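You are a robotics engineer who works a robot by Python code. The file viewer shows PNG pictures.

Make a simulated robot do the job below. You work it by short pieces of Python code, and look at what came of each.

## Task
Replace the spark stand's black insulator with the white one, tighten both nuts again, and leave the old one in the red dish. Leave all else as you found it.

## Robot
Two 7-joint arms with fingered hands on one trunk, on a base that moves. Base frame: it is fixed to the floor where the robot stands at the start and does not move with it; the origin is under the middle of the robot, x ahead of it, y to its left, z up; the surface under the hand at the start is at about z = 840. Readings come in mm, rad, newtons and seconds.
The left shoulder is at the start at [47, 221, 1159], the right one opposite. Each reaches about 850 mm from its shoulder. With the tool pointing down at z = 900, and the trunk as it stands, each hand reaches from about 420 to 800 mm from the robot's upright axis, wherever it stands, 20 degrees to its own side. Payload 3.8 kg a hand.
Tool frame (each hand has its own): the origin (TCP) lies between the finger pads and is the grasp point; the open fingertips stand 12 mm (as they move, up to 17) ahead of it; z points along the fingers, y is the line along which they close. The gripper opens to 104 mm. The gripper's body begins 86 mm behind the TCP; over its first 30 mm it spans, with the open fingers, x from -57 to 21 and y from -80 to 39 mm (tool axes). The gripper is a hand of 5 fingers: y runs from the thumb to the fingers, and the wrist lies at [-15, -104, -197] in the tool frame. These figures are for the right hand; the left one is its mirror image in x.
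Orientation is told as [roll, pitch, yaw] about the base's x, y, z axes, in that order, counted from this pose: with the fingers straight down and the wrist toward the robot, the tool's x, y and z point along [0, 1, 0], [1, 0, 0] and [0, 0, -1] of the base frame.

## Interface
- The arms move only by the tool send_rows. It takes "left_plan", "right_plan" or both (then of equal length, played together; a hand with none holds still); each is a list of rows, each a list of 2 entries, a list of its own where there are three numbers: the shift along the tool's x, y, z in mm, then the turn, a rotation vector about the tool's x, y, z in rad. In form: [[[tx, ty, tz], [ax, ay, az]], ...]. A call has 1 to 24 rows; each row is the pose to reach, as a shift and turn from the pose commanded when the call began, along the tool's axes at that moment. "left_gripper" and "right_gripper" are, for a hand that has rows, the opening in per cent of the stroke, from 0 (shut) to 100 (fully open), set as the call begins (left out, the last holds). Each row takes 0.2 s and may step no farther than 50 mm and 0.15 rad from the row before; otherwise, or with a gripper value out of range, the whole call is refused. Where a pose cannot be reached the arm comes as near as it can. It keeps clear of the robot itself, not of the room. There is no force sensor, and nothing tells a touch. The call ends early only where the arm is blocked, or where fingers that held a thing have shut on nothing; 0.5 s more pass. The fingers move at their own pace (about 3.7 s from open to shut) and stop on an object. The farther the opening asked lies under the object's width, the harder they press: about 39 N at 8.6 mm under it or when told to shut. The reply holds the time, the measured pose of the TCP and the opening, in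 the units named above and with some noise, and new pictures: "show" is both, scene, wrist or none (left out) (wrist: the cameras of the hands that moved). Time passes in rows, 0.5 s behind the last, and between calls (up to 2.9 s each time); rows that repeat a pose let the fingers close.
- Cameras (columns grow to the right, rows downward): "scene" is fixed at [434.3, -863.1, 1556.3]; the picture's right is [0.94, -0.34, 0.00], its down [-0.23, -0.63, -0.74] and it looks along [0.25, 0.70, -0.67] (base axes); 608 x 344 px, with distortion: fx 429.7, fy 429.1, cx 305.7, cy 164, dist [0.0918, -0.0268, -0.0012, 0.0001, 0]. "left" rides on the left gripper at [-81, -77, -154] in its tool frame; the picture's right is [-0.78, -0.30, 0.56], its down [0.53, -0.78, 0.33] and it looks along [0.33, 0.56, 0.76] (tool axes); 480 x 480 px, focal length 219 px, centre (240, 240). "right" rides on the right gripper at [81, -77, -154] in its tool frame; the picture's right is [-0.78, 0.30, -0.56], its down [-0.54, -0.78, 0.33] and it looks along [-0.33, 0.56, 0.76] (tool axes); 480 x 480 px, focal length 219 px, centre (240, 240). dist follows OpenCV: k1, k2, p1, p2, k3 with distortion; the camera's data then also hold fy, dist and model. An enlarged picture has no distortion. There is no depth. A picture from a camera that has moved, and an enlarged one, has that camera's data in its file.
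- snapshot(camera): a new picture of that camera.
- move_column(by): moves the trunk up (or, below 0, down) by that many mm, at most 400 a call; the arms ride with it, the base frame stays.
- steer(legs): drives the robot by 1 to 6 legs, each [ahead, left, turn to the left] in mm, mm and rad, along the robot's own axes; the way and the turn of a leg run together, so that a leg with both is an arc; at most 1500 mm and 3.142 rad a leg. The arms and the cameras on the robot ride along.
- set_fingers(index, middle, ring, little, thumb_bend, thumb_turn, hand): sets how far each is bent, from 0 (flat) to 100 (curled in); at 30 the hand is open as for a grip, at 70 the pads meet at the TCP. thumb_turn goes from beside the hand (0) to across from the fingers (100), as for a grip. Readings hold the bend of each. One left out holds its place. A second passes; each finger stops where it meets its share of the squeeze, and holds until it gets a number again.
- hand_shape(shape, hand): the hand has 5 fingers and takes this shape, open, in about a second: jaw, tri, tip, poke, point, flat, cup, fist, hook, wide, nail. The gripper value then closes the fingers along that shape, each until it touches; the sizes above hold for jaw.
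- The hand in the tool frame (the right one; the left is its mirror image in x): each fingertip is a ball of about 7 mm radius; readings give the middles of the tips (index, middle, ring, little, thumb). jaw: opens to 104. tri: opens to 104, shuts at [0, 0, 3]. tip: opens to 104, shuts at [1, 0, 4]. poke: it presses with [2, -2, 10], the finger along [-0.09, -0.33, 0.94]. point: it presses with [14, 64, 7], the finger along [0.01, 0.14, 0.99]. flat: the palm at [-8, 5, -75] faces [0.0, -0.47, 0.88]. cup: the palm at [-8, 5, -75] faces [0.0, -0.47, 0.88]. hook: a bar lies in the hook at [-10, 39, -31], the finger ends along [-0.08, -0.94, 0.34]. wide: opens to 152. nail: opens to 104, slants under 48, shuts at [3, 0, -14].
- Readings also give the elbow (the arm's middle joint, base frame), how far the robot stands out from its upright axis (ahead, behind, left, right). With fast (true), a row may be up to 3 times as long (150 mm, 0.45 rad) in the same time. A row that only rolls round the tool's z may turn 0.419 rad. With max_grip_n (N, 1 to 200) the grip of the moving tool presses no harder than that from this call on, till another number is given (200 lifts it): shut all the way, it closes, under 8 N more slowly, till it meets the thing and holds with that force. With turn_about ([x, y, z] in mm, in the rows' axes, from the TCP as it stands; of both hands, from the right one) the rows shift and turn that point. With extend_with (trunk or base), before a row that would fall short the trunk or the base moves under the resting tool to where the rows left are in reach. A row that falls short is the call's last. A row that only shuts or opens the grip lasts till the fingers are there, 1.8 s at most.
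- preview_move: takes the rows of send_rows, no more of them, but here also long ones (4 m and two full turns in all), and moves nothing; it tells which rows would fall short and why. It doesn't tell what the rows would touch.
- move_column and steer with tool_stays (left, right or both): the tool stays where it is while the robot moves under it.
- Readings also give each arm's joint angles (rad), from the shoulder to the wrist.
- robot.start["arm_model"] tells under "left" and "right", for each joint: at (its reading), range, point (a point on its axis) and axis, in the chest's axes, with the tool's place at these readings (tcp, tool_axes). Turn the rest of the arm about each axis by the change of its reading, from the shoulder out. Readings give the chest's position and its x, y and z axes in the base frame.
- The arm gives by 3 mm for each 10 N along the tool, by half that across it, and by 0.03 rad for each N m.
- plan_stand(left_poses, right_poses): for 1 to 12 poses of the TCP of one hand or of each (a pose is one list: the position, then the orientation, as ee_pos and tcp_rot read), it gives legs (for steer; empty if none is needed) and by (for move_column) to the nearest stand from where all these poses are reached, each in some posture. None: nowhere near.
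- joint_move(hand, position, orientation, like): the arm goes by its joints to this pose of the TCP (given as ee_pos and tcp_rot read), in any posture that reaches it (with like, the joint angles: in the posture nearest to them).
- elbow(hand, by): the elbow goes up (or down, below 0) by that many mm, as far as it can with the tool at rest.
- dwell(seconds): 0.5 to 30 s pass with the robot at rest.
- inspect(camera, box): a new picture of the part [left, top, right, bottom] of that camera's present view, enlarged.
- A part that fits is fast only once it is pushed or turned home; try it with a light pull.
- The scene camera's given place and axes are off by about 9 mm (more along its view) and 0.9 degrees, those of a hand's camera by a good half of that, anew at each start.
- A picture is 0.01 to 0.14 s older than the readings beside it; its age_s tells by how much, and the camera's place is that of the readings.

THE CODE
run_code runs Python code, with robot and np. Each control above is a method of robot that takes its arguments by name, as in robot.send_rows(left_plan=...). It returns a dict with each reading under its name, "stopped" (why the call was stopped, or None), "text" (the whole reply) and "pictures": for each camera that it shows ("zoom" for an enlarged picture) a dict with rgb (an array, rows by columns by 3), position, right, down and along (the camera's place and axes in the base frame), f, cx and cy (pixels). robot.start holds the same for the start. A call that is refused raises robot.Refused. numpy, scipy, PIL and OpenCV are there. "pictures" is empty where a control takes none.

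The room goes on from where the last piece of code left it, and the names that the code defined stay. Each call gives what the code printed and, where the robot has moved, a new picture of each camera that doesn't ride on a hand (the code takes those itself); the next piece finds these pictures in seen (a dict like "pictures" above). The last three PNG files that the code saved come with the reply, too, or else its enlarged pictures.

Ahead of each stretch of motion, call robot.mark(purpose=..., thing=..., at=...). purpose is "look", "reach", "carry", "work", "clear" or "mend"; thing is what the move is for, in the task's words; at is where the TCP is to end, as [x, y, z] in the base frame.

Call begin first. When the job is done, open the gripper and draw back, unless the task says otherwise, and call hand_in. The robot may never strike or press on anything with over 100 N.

Request:
begin()

```text
The code runs in /workdir/runs/start0.
time: 0.0
left_ee_pos: [434.0, 229.3, 999.4]
left_tcp_rot: [0.001, 0.0, 0.0]
left_grip_width: 103.8
left_shape: jaw
left_bend: [30.0, 30.0, 30.0, 30.0, 30.0, 97.0]
left_fingertips: [[-5.8, 57.9, 2.3], [10.9, 58.8, 4.0], [28.7, 60.5, -0.5], [42.7, 56.9, -19.2], [0.5, -58.7, 2.3]]
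left_joint angles: [0.532, 0.67, -0.105, 2.386, 0.66, -1.927, 0.572]
left_elbow: [166.2, 401.9, 958.3]
right_ee_pos: [478.1, -135.7, 1044.4]
right_tcp_rot: [-0.001, -0.001, -0.002]
right_grip_width: 103.9
right_shape: jaw
right_bend: [30.0, 30.0, 30.0, 30.0, 30.0, 97.0]
right_fingertips: [[6.1, 57.8, 3.5], [-11.8, 59.0, 4.4], [-27.7, 59.1, -0.2], [-44.0, 57.2, -18.8], [0.3, -59.4, 1.7]]
right_joint angles: [1.564, 0.922, -1.162, 2.166, 1.066, -1.616, 1.136]
right_elbow: [244.0, -434.8, 1143.0]
trunk travel left (down, up): [-236.0, 220.0]
robot x, y, heading: [-2.6, -3.0, -0.004]
stands out: [554.0, 316.0, 476.0, 507.0]
chest position: [5.6, -0.2, 1164.6]
chest axes: [[0.9918, 0.0, -0.1278], [0.0, 1.0, 0.0], [0.1278, 0.0, 0.9918]]
at 0 s; pictures: scene
```

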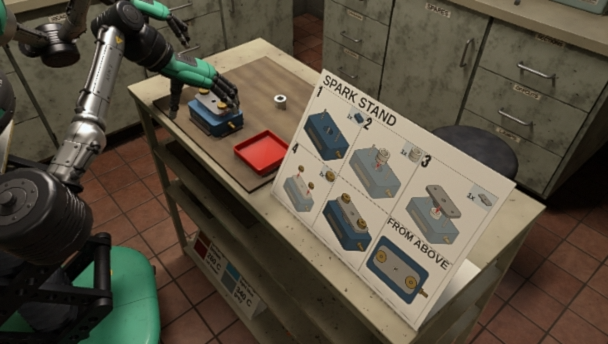

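```python
from PIL import Image
import os
def save(p,name,scale=1):
    im=Image.fromarray(np.asarray(p['rgb']).astype('uint8'))
    if scale!=1: im=im.resize((int(im.width*scale),int(im.height*scale)),Image.LANCZOS)
    im.save(name)
r=robot.inspect(camera='scene',box=[270,60,520,335]); print(r['text']); z=r['pictures']['zoom']; save(z,'a.png'); print(z['rgb'].shape,{k:v for k,v in z.items() if k!='rgb'})
r=robot.inspect(camera='scene',box=[170,60,310,190]); z1=r['pictures']['zoom']; save(z1,'b.png')
print(robot.start.keys())
print(robot.start['arm_model'])
```

```text
1.27 times; it has an f, cx and cy of its own
(346, 608, 3) {'position': array([ 434.3, -863.1, 1556.3]), 'right': array([ 0.9421, -0.3353,  0.    ]), 'down': array([-0.2258, -0.6345, -0.7392]), 'along': array([ 0.2479,  0.6964, -0.6735]), 'f': 544.9, 'cx': 210.1, 'cy': 131.1, 'age_s': 0.039}
dict_keys(['stopped', 'text', 'time', 'left_ee_pos', 'left_tcp_rot', 'left_grip_width', 'left_shape', 'left_bend', 'left_fingertips', 'left_joint angles', 'left_elbow', 'right_ee_pos', 'right_tcp_rot', 'right_grip_width', 'right_shape', 'right_bend', 'right_fingertips', 'right_joint angles', 'right_elbow', 'trunk travel left (down, up)', 'robot x, y, heading', 'stands out', 'chest position', 'chest axes', 'pictures', 'arm_model'])
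{'left': {'at': [0.53233, 0.67021, -0.10472, 2.38639, 0.65991, -1.92597, 0.57317], 'range': [[-1.15192, 2.96706], [-0.40143, 2.56563], [-2.56563, 2.56563], [0.03491, 2.51327], [-2.86234, 2.86234], [-2.00713, 2.00713], [-3.00197, 3.00197]], 'point': [[39.7, 152.1, 0.2], [39.7, 221.1, 0.2], [74.6, 275.5, -58.9], [182.2, 400.1, -183.7], [243.1, 357.5, -103.8], [314.5, 244.1, 74.5], [352.9, 244.1, 35.2]], 'axis': [[0.0, -1.0, 0.0], [0.8615, 0.0, 0.5077], [-0.3979, -0.6212, 0.6752], [0.2235, -0.7794, -0.5853], [-0.3203, 0.5084, -0.7993], [-0.3878, -0.8402, -0.3791], [-0.699, 0.0, 0.7151]], 'slides': [False, False, False, False, False, False, False], 'tcp': [443.3, 229.1, -107.8], 'tool_axes': [[0.0, 1.0, 0.0], [0.9918, 0.0, 0.1279], [0.1279, 0.0, -0.9918]]}, 'right': {'at': [1.56312, 0.92241, -1.16291, 2.1656, 1.06605, -1.61652, 1.13656], 'range': [[-1.15192, 2.96706], [-0.40143, 2.56563], [-2.56563, 2.56563], [0.03491, 2.51327], [-2.86234, 2.86234], [-2.00713, 2.00713], [-3.00197, 3.00197]], 'point': [[39.7, -152.1, 0.2], [39.7, -221.1, 0.2], [92.6, -290.9, -0.2], [237.8, -437.5, 10.5], [293.1, -352.7, 51.1], [353.3, -150.7, 124.0], [391.7, -150.7, 84.6]], 'axis': [[0.0, -1.0, 0.0], [-0.0074, 0.0, -1.0], [0.6039, -0.797, -0.0045], [-0.3093, -0.2396, 0.9203], [0.2699, 0.9058, 0.3266], [0.6486, -0.4217, 0.6337], [0.6986, -0.0007, -0.7155]], 'slides': [False, False, False, False, False, False, False], 'tcp': [482.0, -135.8, -58.4], 'tool_axes': [[0.0012, 1.0, 0.0003], [0.9919, -0.0013, 0.1274], [0.1274, 0.0001, -0.9919]]}}
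at 0 s; pictures: a.png, b.png
```

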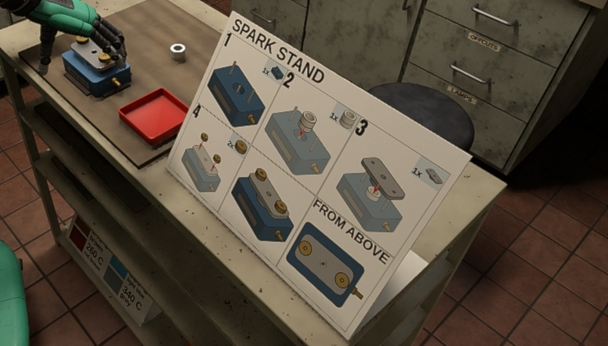

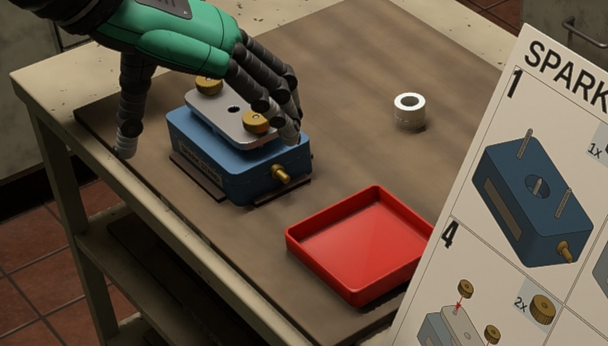

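```python
ims=[]
for box in [[300,95,400,165],[340,130,440,205],[400,160,500,250],[275,155,375,255],[350,220,450,310],[175,75,265,145]]:
    r=robot.inspect(camera='scene',box=box); ims.append(r['pictures']['zoom']['rgb']); print(r['text'],ims[-1].shape)
H=max(i.shape[0] for i in ims);W=max(i.shape[1] for i in ims)
def grid(ims,cols):
    H=max(i.shape[0] for i in ims);W=max(i.shape[1] for i in ims)
    rows=(len(ims)+cols-1)//cols
    G=np.zeros((H*rows,W*cols,3),'uint8')
    for k,i in enumerate(ims):
        G[(k//cols)*H:(k//cols)*H+i.shape[0],(k%cols)*W:(k%cols)*W+i.shape[1]]=i
    return G
Image.fromarray(grid(ims,2)).save('a.png')
L=robot.snapshot(camera='left')['pictures']['left'];R=robot.snapshot(camera='right')['pictures']['right']
save(L,'b.png',2);save(R,'c.png',2)
for p in (L,R): print({k:v for k,v in p.items() if k!='rgb'})
```

```text
4.94 times; it has an f, cx and cy of its own (346, 608, 3)
4.60 times; it has an f, cx and cy of its own (346, 608, 3)
3.86 times; it has an f, cx and cy of its own (346, 608, 3)
3.46 times; it has an f, cx and cy of its own (346, 608, 3)
3.87 times; it has an f, cx and cy of its own (346, 608, 3)
4.95 times; it has an f, cx and cy of its own (346, 608, 3)
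{'position': array([ 356.6,  148.4, 1154.7]), 'right': array([-0.2966, -0.7758, -0.5569]), 'down': array([-0.7765,  0.5354, -0.3322]), 'along': array([ 0.5558,  0.3339, -0.7612]), 'f': 218.7, 'cx': 240.0, 'cy': 240.0, 'age_s': 0.04}
{'position': array([ 401. ,  -53.5, 1199.7]), 'right': array([ 0.2952, -0.7758,  0.5577]), 'down': array([-0.7774, -0.5343, -0.3319]), 'along': array([ 0.5553, -0.3356, -0.7608]), 'f': 218.7, 'cx': 240.0, 'cy': 240.0, 'age_s': 0.04}
at 0 s; pictures: a.png, b.png, c.png
```

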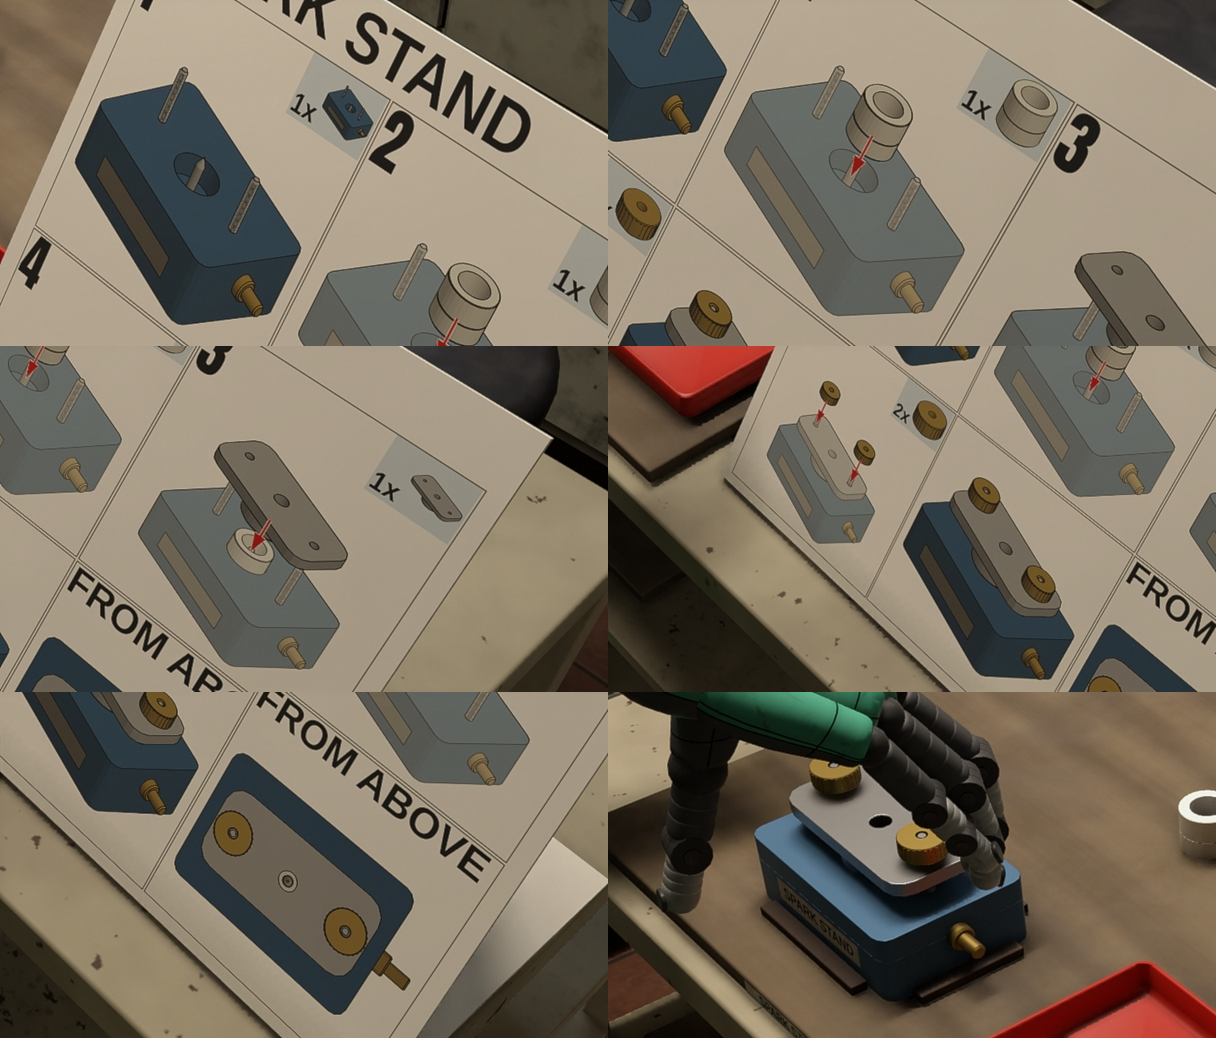

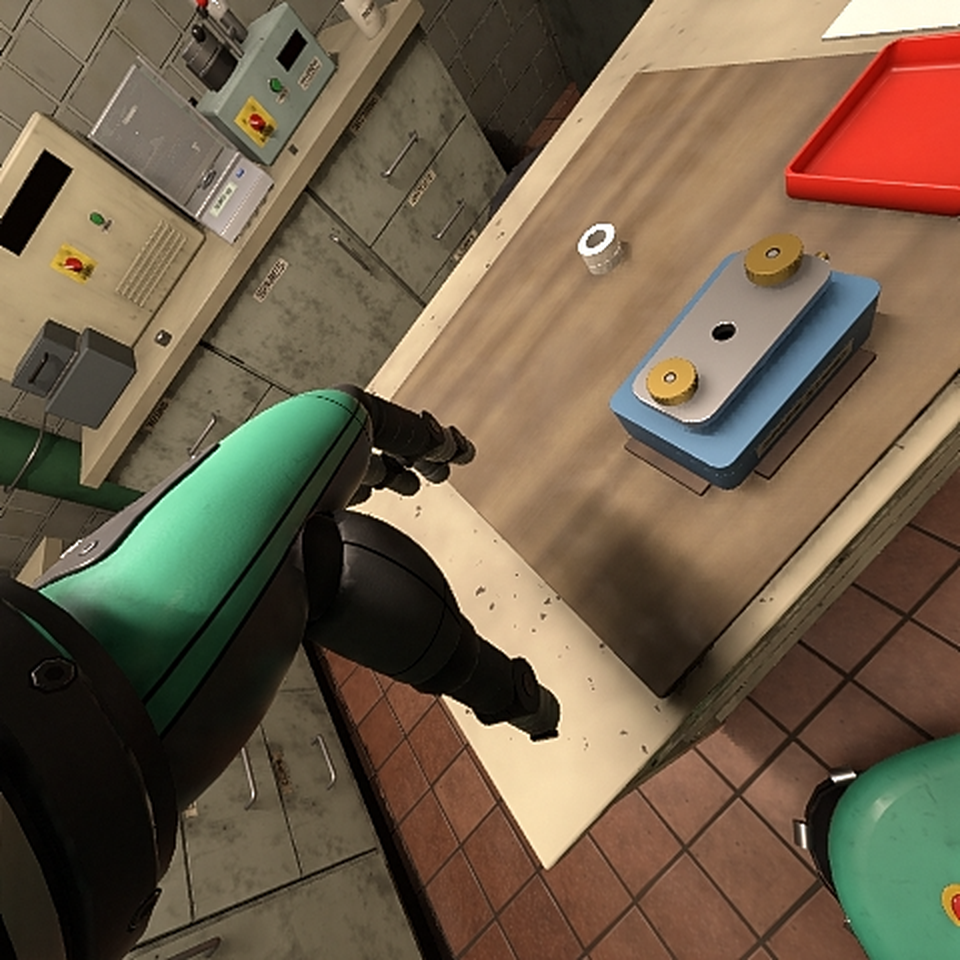

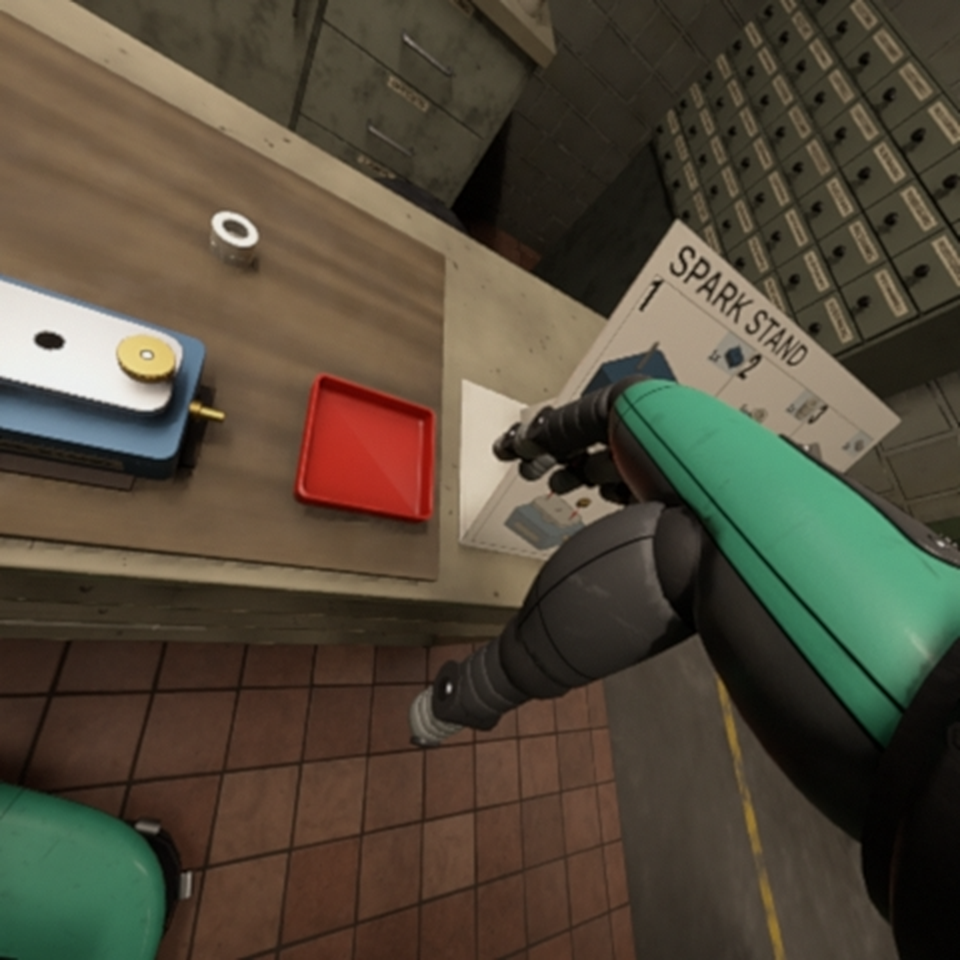

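```python
import cv2, pickle
from scipy.spatial.transform import Rotation as Rot
from scipy.optimize import least_squares
def zoom(cam,box):
    return robot.inspect(camera=cam,box=[int(b) for b in box])['pictures']['zoom']
def ray(p,u,v):
    d=np.array(p['along'])+np.array(p['right'])*(u-p['cx'])/p['f']+np.array(p['down'])*(v-p['cy'])/p['f']
    return np.array(p['position'],float),d/np.linalg.norm(d)
def onz(p,u,v,z):
    o,d=ray(p,u,v); return o+d*(z-o[2])/d[2]
def proj(p,X):
    X=np.asarray(X,float)-np.array(p['position'])
    w=X@np.array(p['along'])
    return np.stack([p['cx']+p['f']*(X@np.array(p['right']))/w,p['cy']+p['f']*(X@np.array(p['down']))/w],-1)
def tri(obs):
    A=np.zeros((3,3));b=np.zeros(3)
    for p,u,v in obs:
        o,d=ray(p,u,v);M=np.eye(3)-np.outer(d,d);A+=M;b+=M@o
    X=np.linalg.solve(A,b)
    res=[]
    for p,u,v in obs:
        o,d=ray(p,u,v);res.append(np.linalg.norm(np.cross(X-o,d)))
    return X.round(1),np.round(res,1)
zL=zoom('left',[295,105,445,255]);zR=zoom('right',[0,125,125,250]);zS=zoom('scene',[180,80,260,140])
save(zL,'a.png',2);save(zR,'b.png',2);save(zS,'c.png',2)
print(zL['rgb'].shape,zS['rgb'].shape)
```

```text
(480, 480, 3) (346, 608, 3)
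at 0 s; pictures: a.png, b.png, c.png
```

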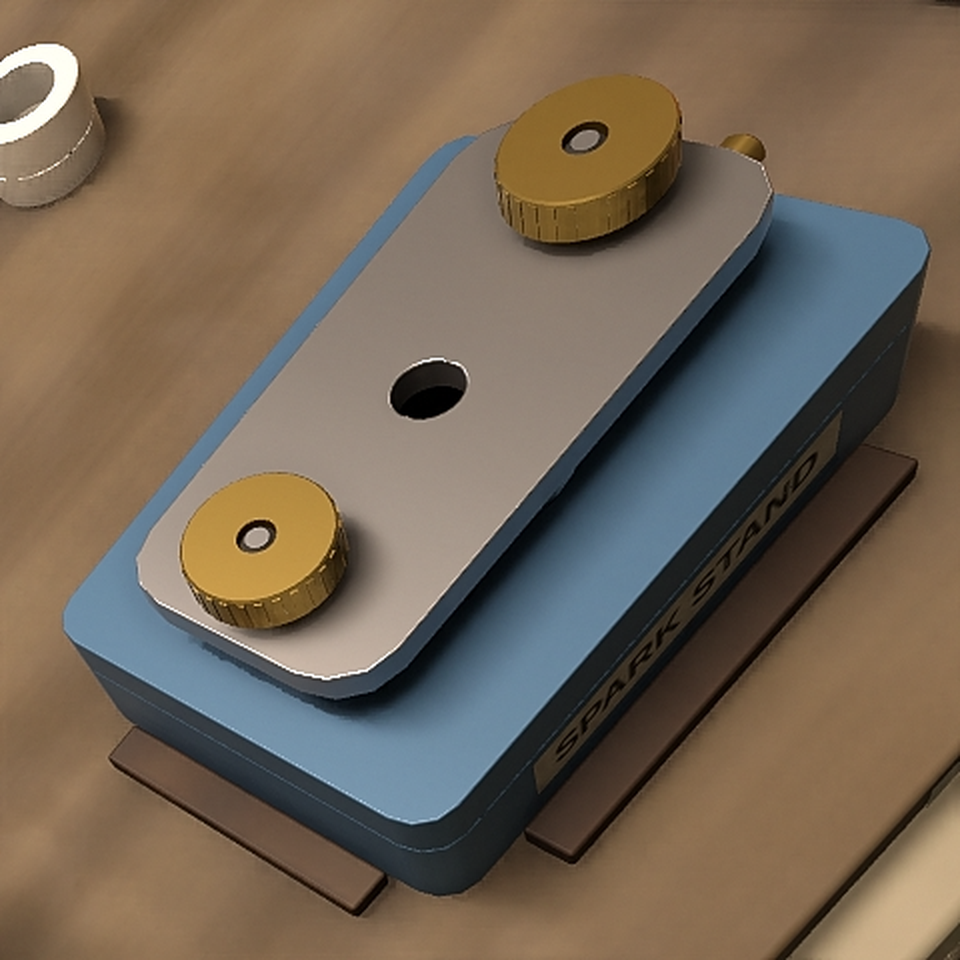

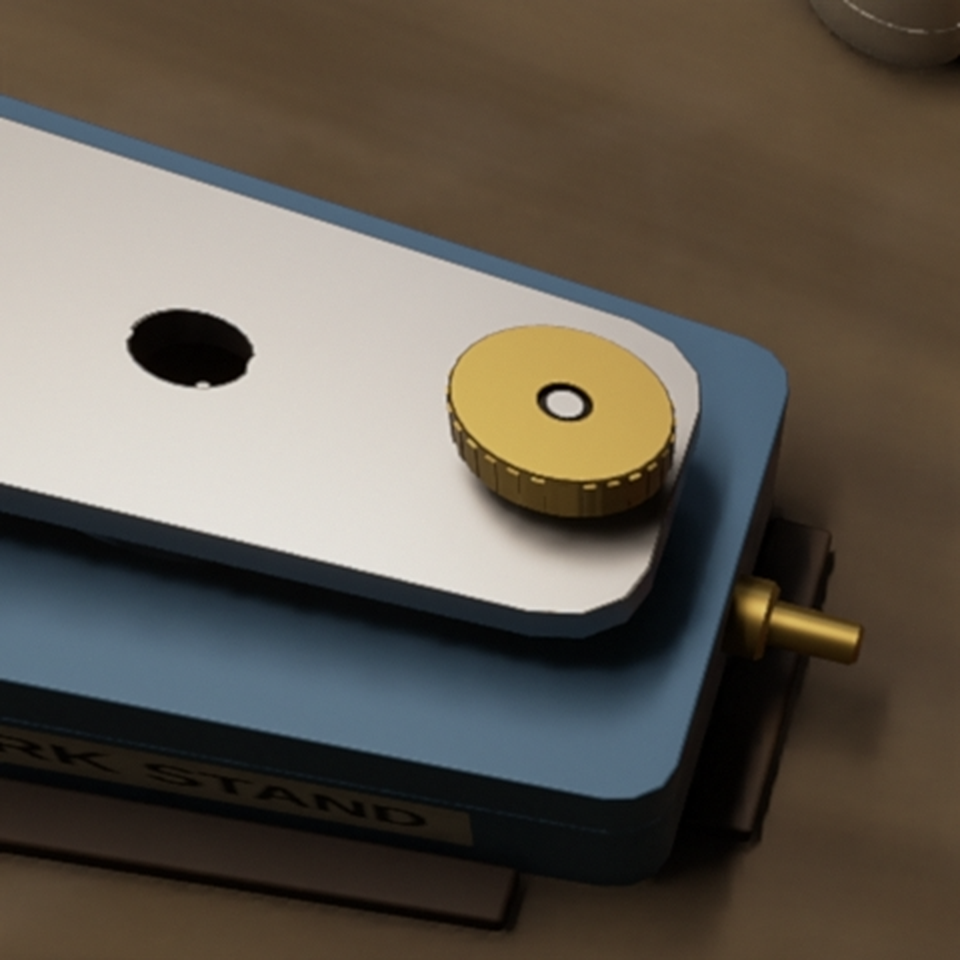

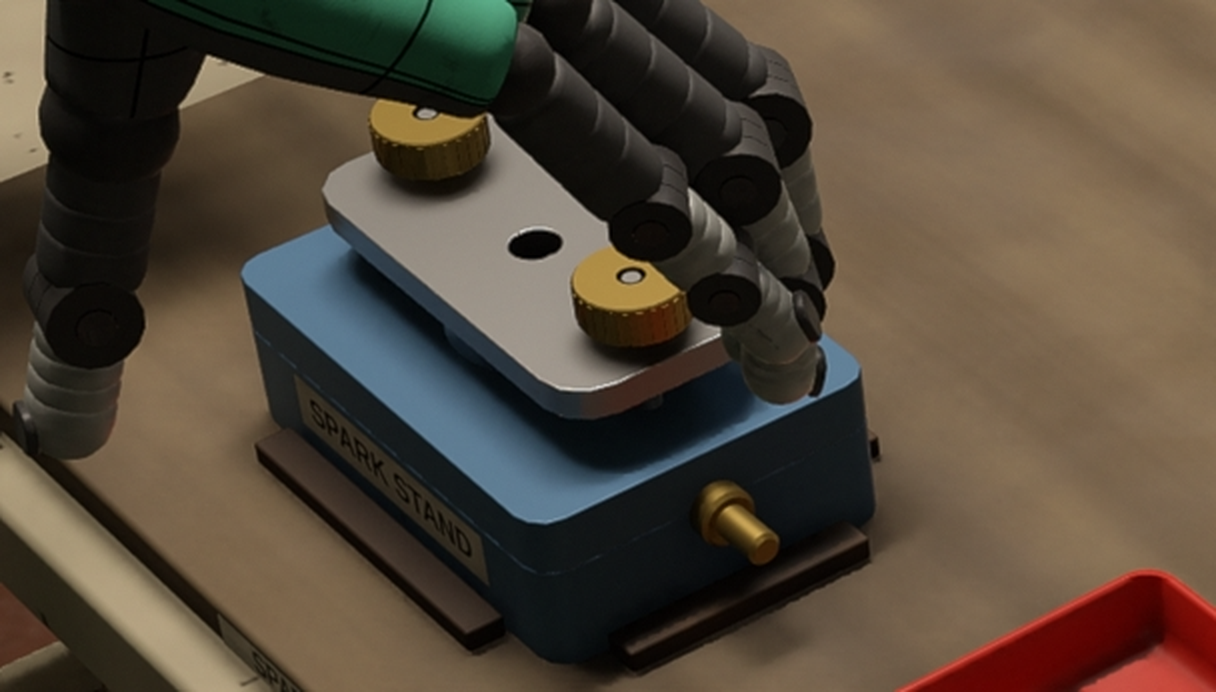

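```python
def T2(*obs): return tri([(p,u/2,v/2) for p,u,v in obs])
print('nutR',T2((zL,585,138),(zR,565,401),(zS,631,275)),T2((zL,585,138),(zR,565,401)))
print('hole',T2((zL,429,388),(zR,190,348),(zS,535,243)),T2((zL,429,388),(zR,190,348)))
print('nutL',T2((zL,256,536),(zS,426,112)))
print('base corner',T2((zL,925,238),(zR,660,790),(zS,537,523)))
print('base corner',T2((zL,415,823),(zS,243,272)))
print('cleat',T2((zL,917,459),(zR,505,920),(zS,466,635)))
print('cleat',T2((zL,572,854),(zS,257,445)))
wL=zoom('left',[260,85,340,165]);wR=zoom('right',[77,78,157,158]);wS=zoom('scene',[240,80,320,125])
save(wL,'a.png',2);save(wR,'b.png',2);save(wS,'c.png',2)
```

```text
nutR (array([533.1,  44.8, 941.1]), array([6.1, 1.4, 7. ])) (array([531.7,  43.7, 937.1]), array([2.6, 2.6]))
hole (array([517.2,  82.4, 929.3]), array([5.7, 1.6, 7.1])) (array([515.4,  81.5, 925.7]), array([2.2, 2.2]))
nutL (array([502.1, 120.4, 944.7]), array([6.3, 6.3]))
base corner (array([502. ,  11.1, 907.2]), array([5.1, 2.5, 5.9]))
base corner (array([456.8, 124.5, 911.7]), array([4.3, 4.3]))
cleat (array([483.4,  21.5, 874.6]), array([4.1, 2.6, 5.5]))
cleat (array([450.8, 104.4, 878.8]), array([4.5, 4.5]))
at 0 s; pictures: a.png, b.png, c.png
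```

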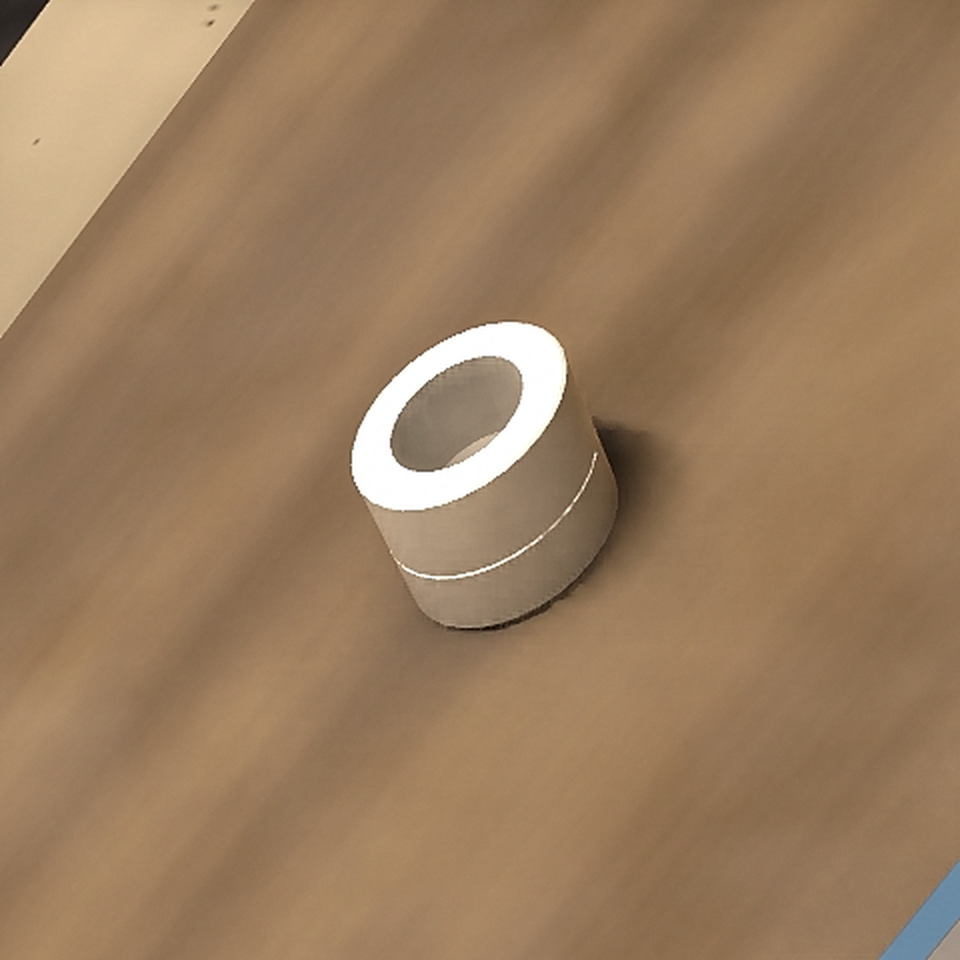

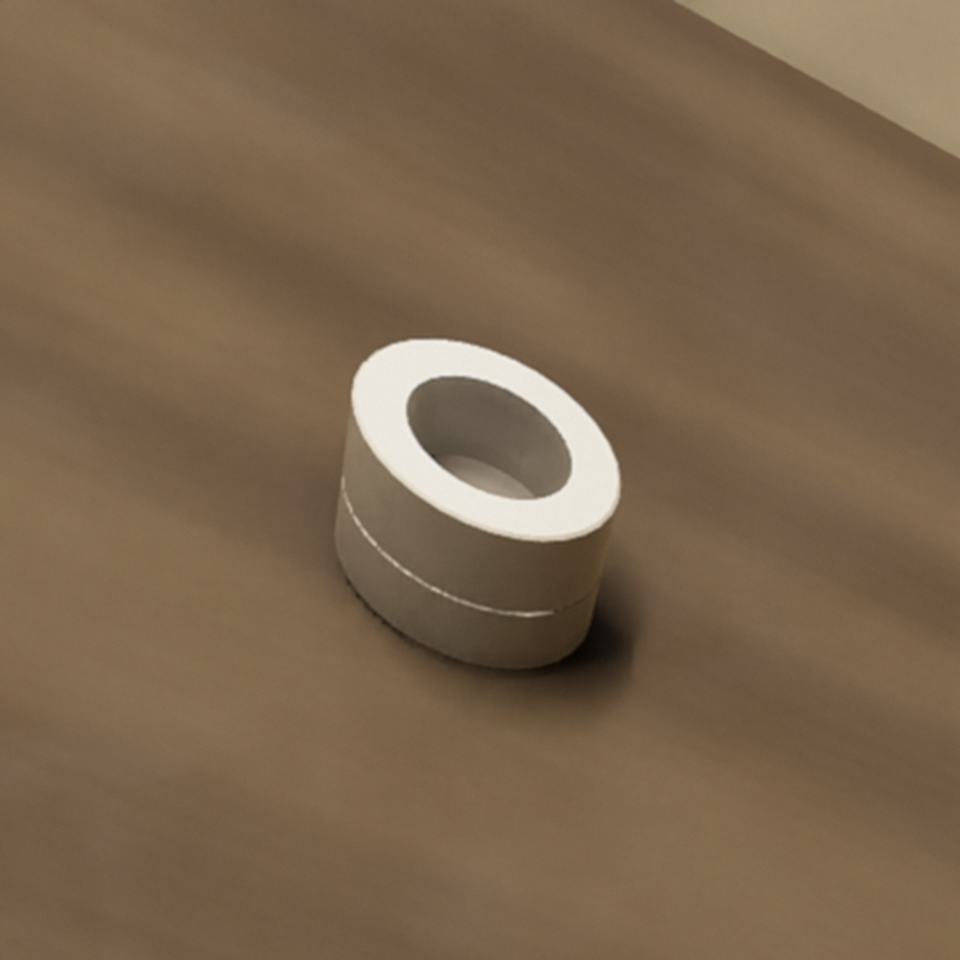

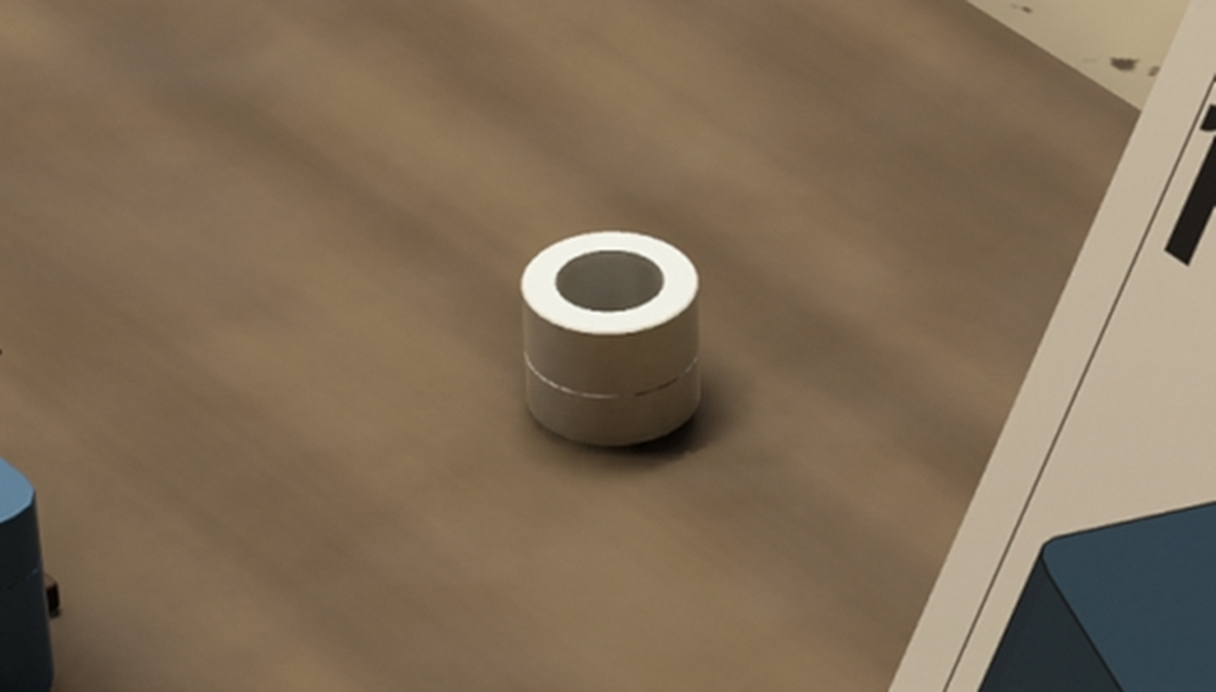

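```python
print('white',T2((wL,458,414),(wR,487,438),(wS,610,281)),T2((wL,458,414),(wR,487,438)))
dL=zoom('left',[300,0,480,180]);dR=zoom('right',[120,110,320,310]);dS=zoom('scene',[150,50,390,200])
save(dL,'a.png',2);save(dR,'b.png',2);save(dS,'c.png',2)
```

```text
white (array([694.9,  88.9, 891.7]), array([7.1, 1.6, 8.7])) (array([691.7,  87.5, 889.1]), array([2.7, 2.7]))
at 0 s; pictures: a.png, b.png, c.png
```

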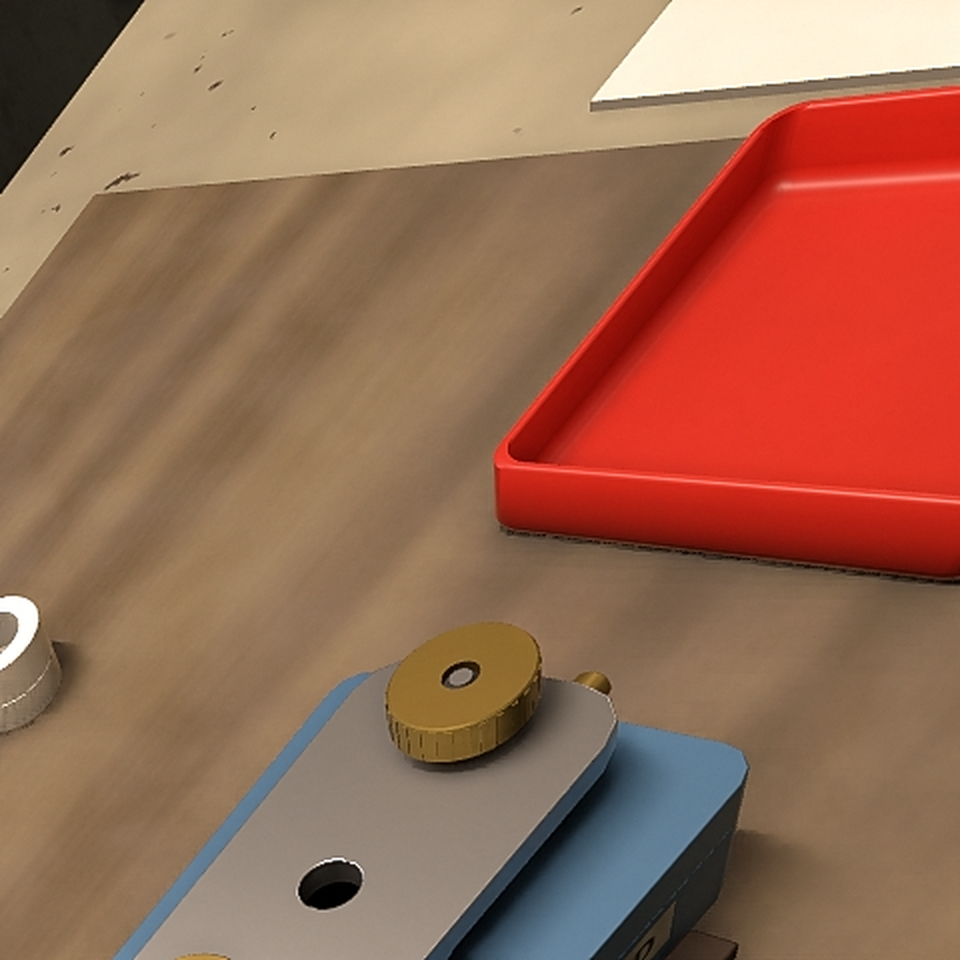

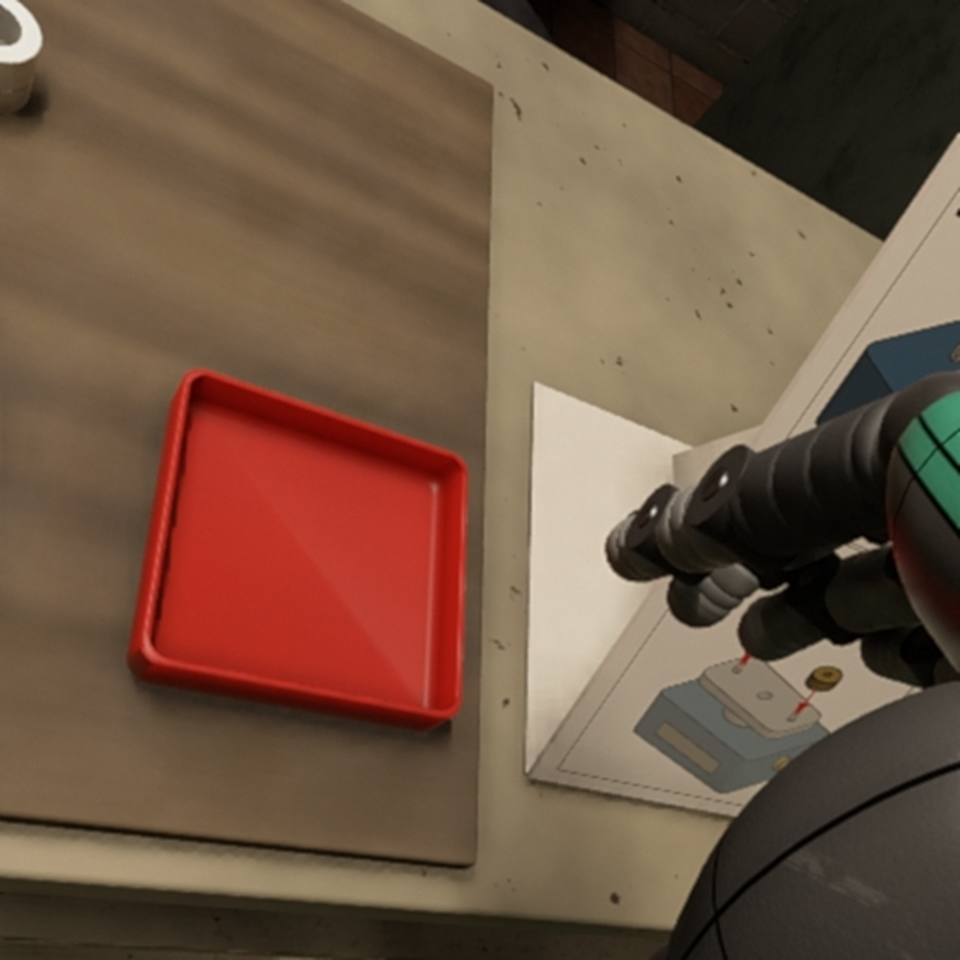

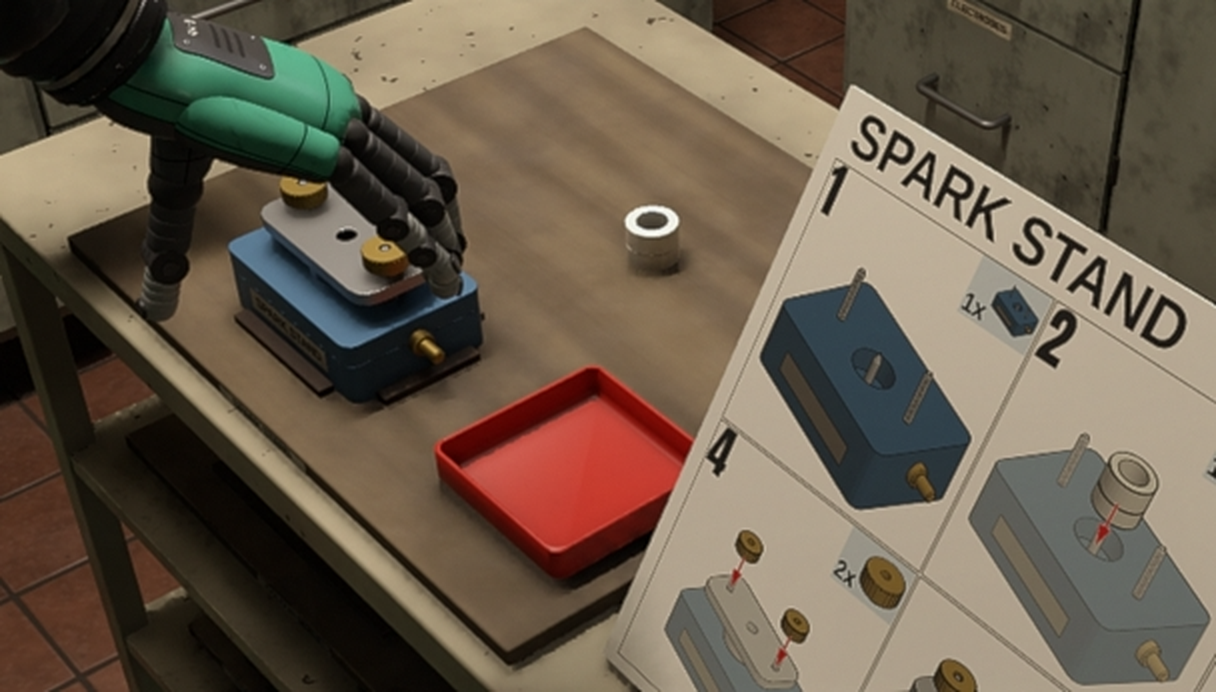

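```python
r=robot.snapshot(camera='left'); print(r.keys()); print(r['text'])
for i in range(4):
    p=robot.snapshot(camera='left')['pictures']['left']; print(p['position'],p['along'])
R0=np.array([[0,1,0],[1,0,0],[0,0,-1.]]).T
def Rtool(rpy): return Rot.from_euler('xyz',rpy).as_matrix()@R0
st=robot.start
def draw(p,pts,scale=2,rad=None,col=(255,0,0)):
    im=cv2.resize(np.ascontiguousarray(p['rgb']).astype('uint8'),None,fx=scale,fy=scale,interpolation=cv2.INTER_CUBIC)
    for X in pts:
        u=proj(p,X)*scale-0.5
        cv2.drawMarker(im,tuple(int(round(a)) for a in u),col,cv2.MARKER_CROSS,8,1)
        if rad:
            o=np.array(p['position']);d=X-o;D=np.linalg.norm(d);d/=D
            a=np.cross(d,[0,0,1.]);a/=np.linalg.norm(a);b=np.cross(d,a)
            t=np.linspace(0,2*np.pi,60)
            c=proj(p,X+rad*(np.outer(np.cos(t),a)+np.outer(np.sin(t),b)))*scale-0.5
            cv2.polylines(im,[np.round(c*16).astype('int32')],True,col,1,cv2.LINE_AA,4)
    return im
tipsL=[np.array(st['left_ee_pos'])+Rtool(st['left_tcp_rot'])@np.array(t) for t in st['left_fingertips']]
tipsR=[np.array(st['right_ee_pos'])+Rtool(st['right_tcp_rot'])@np.array(t) for t in st['right_fingertips']]
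fL=zoom('left',[150,190,350,390]);fR=zoom('right',[150,190,350,390]);fS=zoom('scene',[130,10,290,125])
Image.fromarray(draw(fL,tipsL,rad=7)).save('a.png');Image.fromarray(draw(fR,tipsR,rad=7)).save('b.png');Image.fromarray(draw(fS,tipsR+tipsL,rad=7)).save('c.png')
```

```text
dict_keys(['stopped', 'text', 'taken', 'pictures'])
taken
[ 356.6  148.4 1154.7] [ 0.5558  0.3339 -0.7612]
[ 356.6  148.4 1154.7] [ 0.5558  0.3339 -0.7612]
[ 356.6  148.4 1154.7] [ 0.5558  0.3339 -0.7612]
[ 356.6  148.4 1154.7] [ 0.5558  0.3339 -0.7612]
at 0 s; pictures: a.png, b.png, c.png
```

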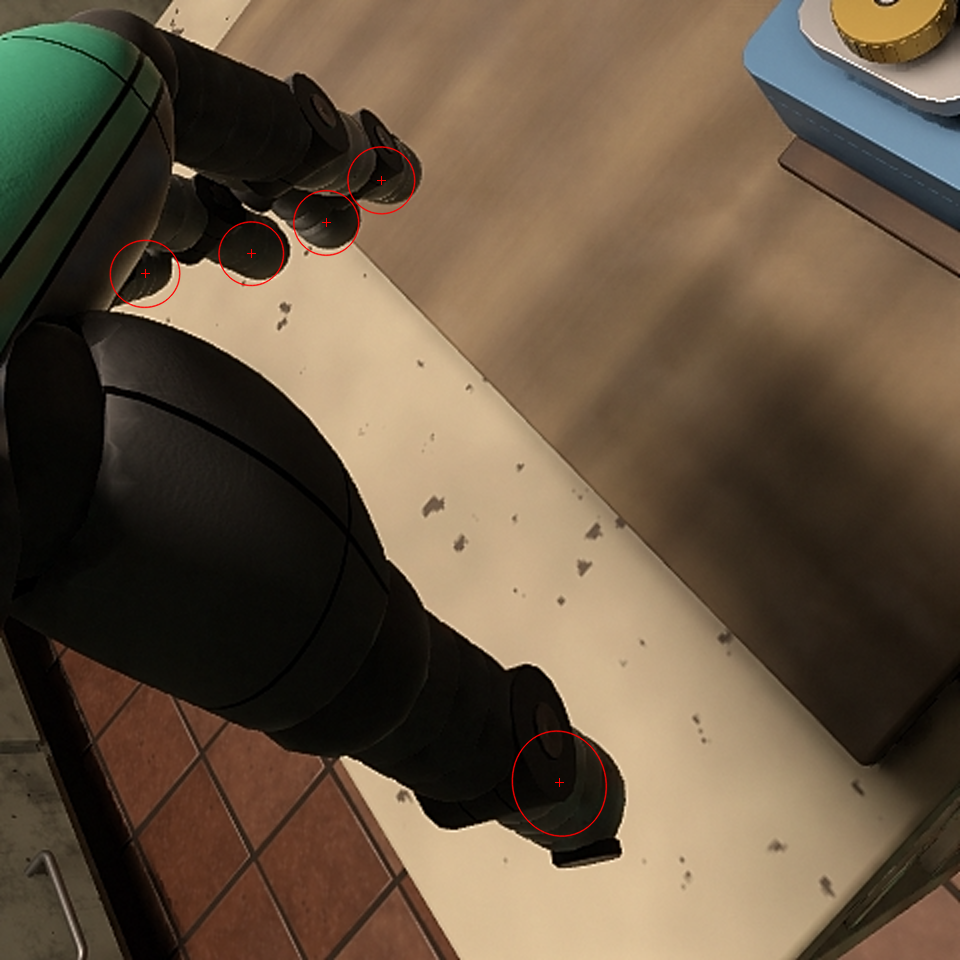

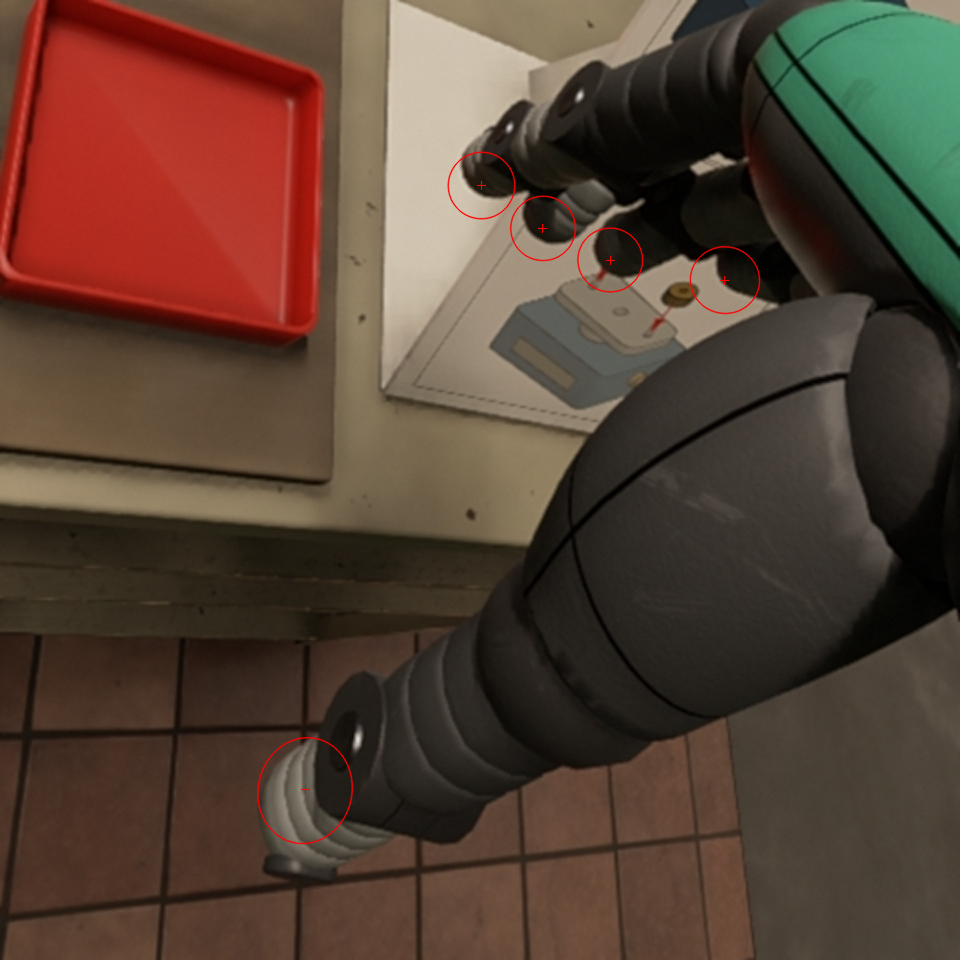

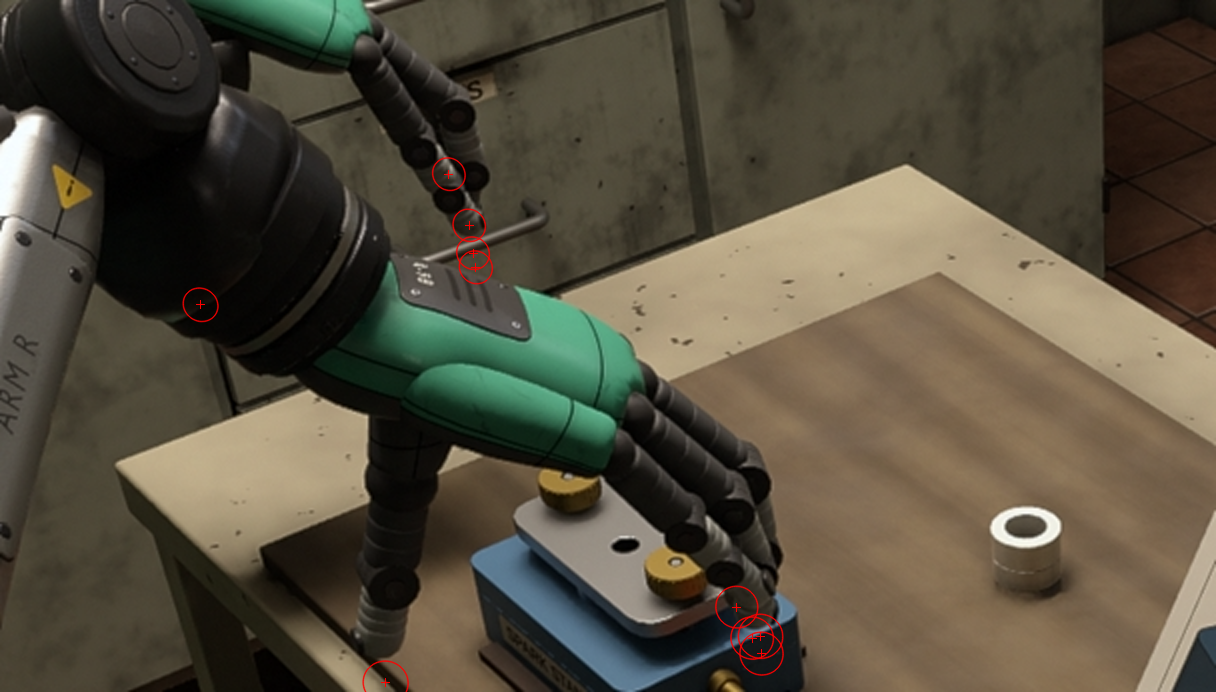

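```python
OBS=[] # (name, cam, pic, u, v, sigma_px)
KNOWN={}
def add(name,cam,p,u,v,s=2.0,sc=2): OBS.append((name,cam,p,u/sc,v/sc,s/sc))
for n,l in {'nutR':[('left',zL,585,138),('right',zR,565,401),('scene',zS,631,275)],
 'hole':[('left',zL,429,388),('right',zR,190,348),('scene',zS,535,243)],
 'nutL':[('left',zL,256,536),('scene',zS,426,112)],
 'cleat1':[('left',zL,917,459),('right',zR,505,920),('scene',zS,466,635)],
 'cleat2':[('left',zL,572,854),('scene',zS,257,445)],
 'white':[('left',wL,458,414),('right',wR,488,438),('scene',wS,610,281)],
 'matFR':[('left',dL,95,195),('right',dR,493,85)],
 'foot':[('left',dL,591,102),('right',dR,535,381)],
 'matNR':[('right',dR,474,861),('scene',dS,510,653)],
 'matNL':[('left',fL,868,764),('scene',fS,260,549)],
 'speck':[('left',dL,122,181),('right',dR,517,107)]}.items():
    for c,p,u,v in l: add(n,c,p,u,v)
for n,X,l in [('Li',tipsL[0],[('left',fL,390,173)]),('Lm',tipsL[1],[('left',fL,329,217)]),('Lr',tipsL[2],[('left',fL,257,248)]),('Lt',tipsL[4],[('left',fL,570,788)]),
  ('Ri',tipsR[0],[('right',fR,493,166)]),('Rm',tipsR[1],[('right',fR,553,213)]),('Rr',tipsR[2],[('right',fR,625,246)]),('Rt',tipsR[4],[('right',fR,315,800),('scene',fS,381,635)])]:
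    KNOWN[n]=(X,1.5)
    for c,p,u,v in l: add(n,c,p,u,v,4)
CAL={c:np.zeros(6) for c in ('left','right','scene')}
def corr(p,c,cal=None,extra=None):
    d=(cal or CAL)[c]
    M=np.array([p['right'],p['down'],p['along']],float).T
    M2=M@Rot.from_rotvec(d[3:]).as_matrix(); pos=np.array(p['position'])+M@d[:3]
    if extra is not None:
        M2=Rot.from_rotvec(extra[3:]).as_matrix()@M2; pos=pos+extra[:3]
    q=dict(p);q.update(position=pos,right=M2[:,0],down=M2[:,1],along=M2[:,2]);return q
SAMEZ=[['nutR','nutL'],['cleat1','cleat2'],['matFR','matNR','matNL']]
PT={}
def BA(verbose=True):
    names=sorted({o[0] for o in OBS}); cams=['left','right','scene']
    poses=sorted({(o[1],)+tuple(o[2]['position']) for o in OBS if o[1]!='scene'})
    x0=[CAL[c] for c in cams]
    for n in names:
        if n in PT: x0.append(PT[n])
        elif n in KNOWN: x0.append(KNOWN[n][0])
        else:
            ob=[(corr(o[2],o[1]),o[3],o[4]) for o in OBS if o[0]==n]
            x0.append(tri(ob)[0] if len(ob)>1 else onz(*ob[0],900))
    x0.append(np.zeros(6*len(poses)))
    x0=np.concatenate(x0)
    def un(x):
        k=18+3*len(names)
        return {c:x[6*i:6*i+6] for i,c in enumerate(cams)},{n:x[18+3*i:21+3*i] for i,n in enumerate(names)},{q:x[k+6*i:k+6*i+6] for i,q in enumerate(poses)}
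    def res(x):
        cal,P,E=un(x);r=[];cache={}
        for n,c,p,u,v,s in OBS:
            if id(p) not in cache: cache[id(p)]=corr(p,c,cal,E.get((c,)+tuple(p['position'])))
            r+=list((proj(cache[id(p)],P[n])-[u,v])/s)
        for n,(X,s) in KNOWN.items():
            if n in P: r+=list((P[n]-X)/s)
        for c in cams:
            k=1 if c=='scene' else 0.55
            r+=list(cal[c][:3]/(k*np.array([5,5,8])))+list(cal[c][3:]/(k*0.0095))
        for g in SAMEZ:
            for n in g[1:]: r.append((P[n][2]-P[g[0]][2])/0.3)
        for e in E.values(): r+=list(e[:3]/0.3)+list(e[3:]/0.001)
        return np.array(r)
    sol=least_squares(res,x0,x_scale='jac',loss='soft_l1',f_scale=2)
    cal,P,E=un(sol.x);CAL.update(cal);PT.update(P)
    cov=np.linalg.inv(sol.jac.T@sol.jac);sd=np.sqrt(np.diag(cov));sc,sp,_=un(sd)
    if verbose:
        for c in cams: print(c,cal[c][:3].round(1),cal[c][3:].round(4),'+-',sc[c][:3].round(1))
        for n in names:
            if n not in KNOWN: print(n,P[n].round(1),sp[n].round(1))
        rr=res(sol.x)[:2*len(OBS)].reshape(-1,2)
        print('rms',rr.std().round(2),[(o[0],o[1],a.round(1)) for o,a in zip(OBS,rr) if np.abs(a).max()>2.2])
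BA()
```

```text
left [-2.7  1.2  1.9] [ 0.0014  0.0055 -0.0037] +- [1.2 1.  1.6]
right [-1.5  4.2  9.5] [ 0.0048 -0.0001  0.001 ] +- [1.1 1.  1.5]
scene [-1.4  2.3  1.6] [-0.0124  0.0029 -0.0054] +- [3.4 3.4 5.6]
cleat1 [486.6  17.2 859.7] [1.3 0.9 2.3]
cleat2 [453.1 102.1 859.7] [1.2 1.  2.3]
foot [ 761. -146.  843.] [3.9 2.1 3.4]
hole [520.9  80.1 915.1] [1.4 0.9 2. ]
matFR [903.5 -55.5 852.3] [4.4 1.6 2.5]
matNL [369.  222.4 852.4] [1.2 1.5 2.5]
matNR [ 538.1 -201.5  852.3] [1.6 1.5 2.5]
nutL [505.8 118.9 928.6] [1.4 0.9 1.9]
nutR [536.6  41.2 928.6] [1.4 0.8 1.9]
speck [919.2 -72.2 840.6] [5.7 1.9 3.6]
white [699.3  86.7 879.9] [2.3 1.  2.3]
rms 0.3 []
at 0 s; pictures: none, as the robot has not moved
```

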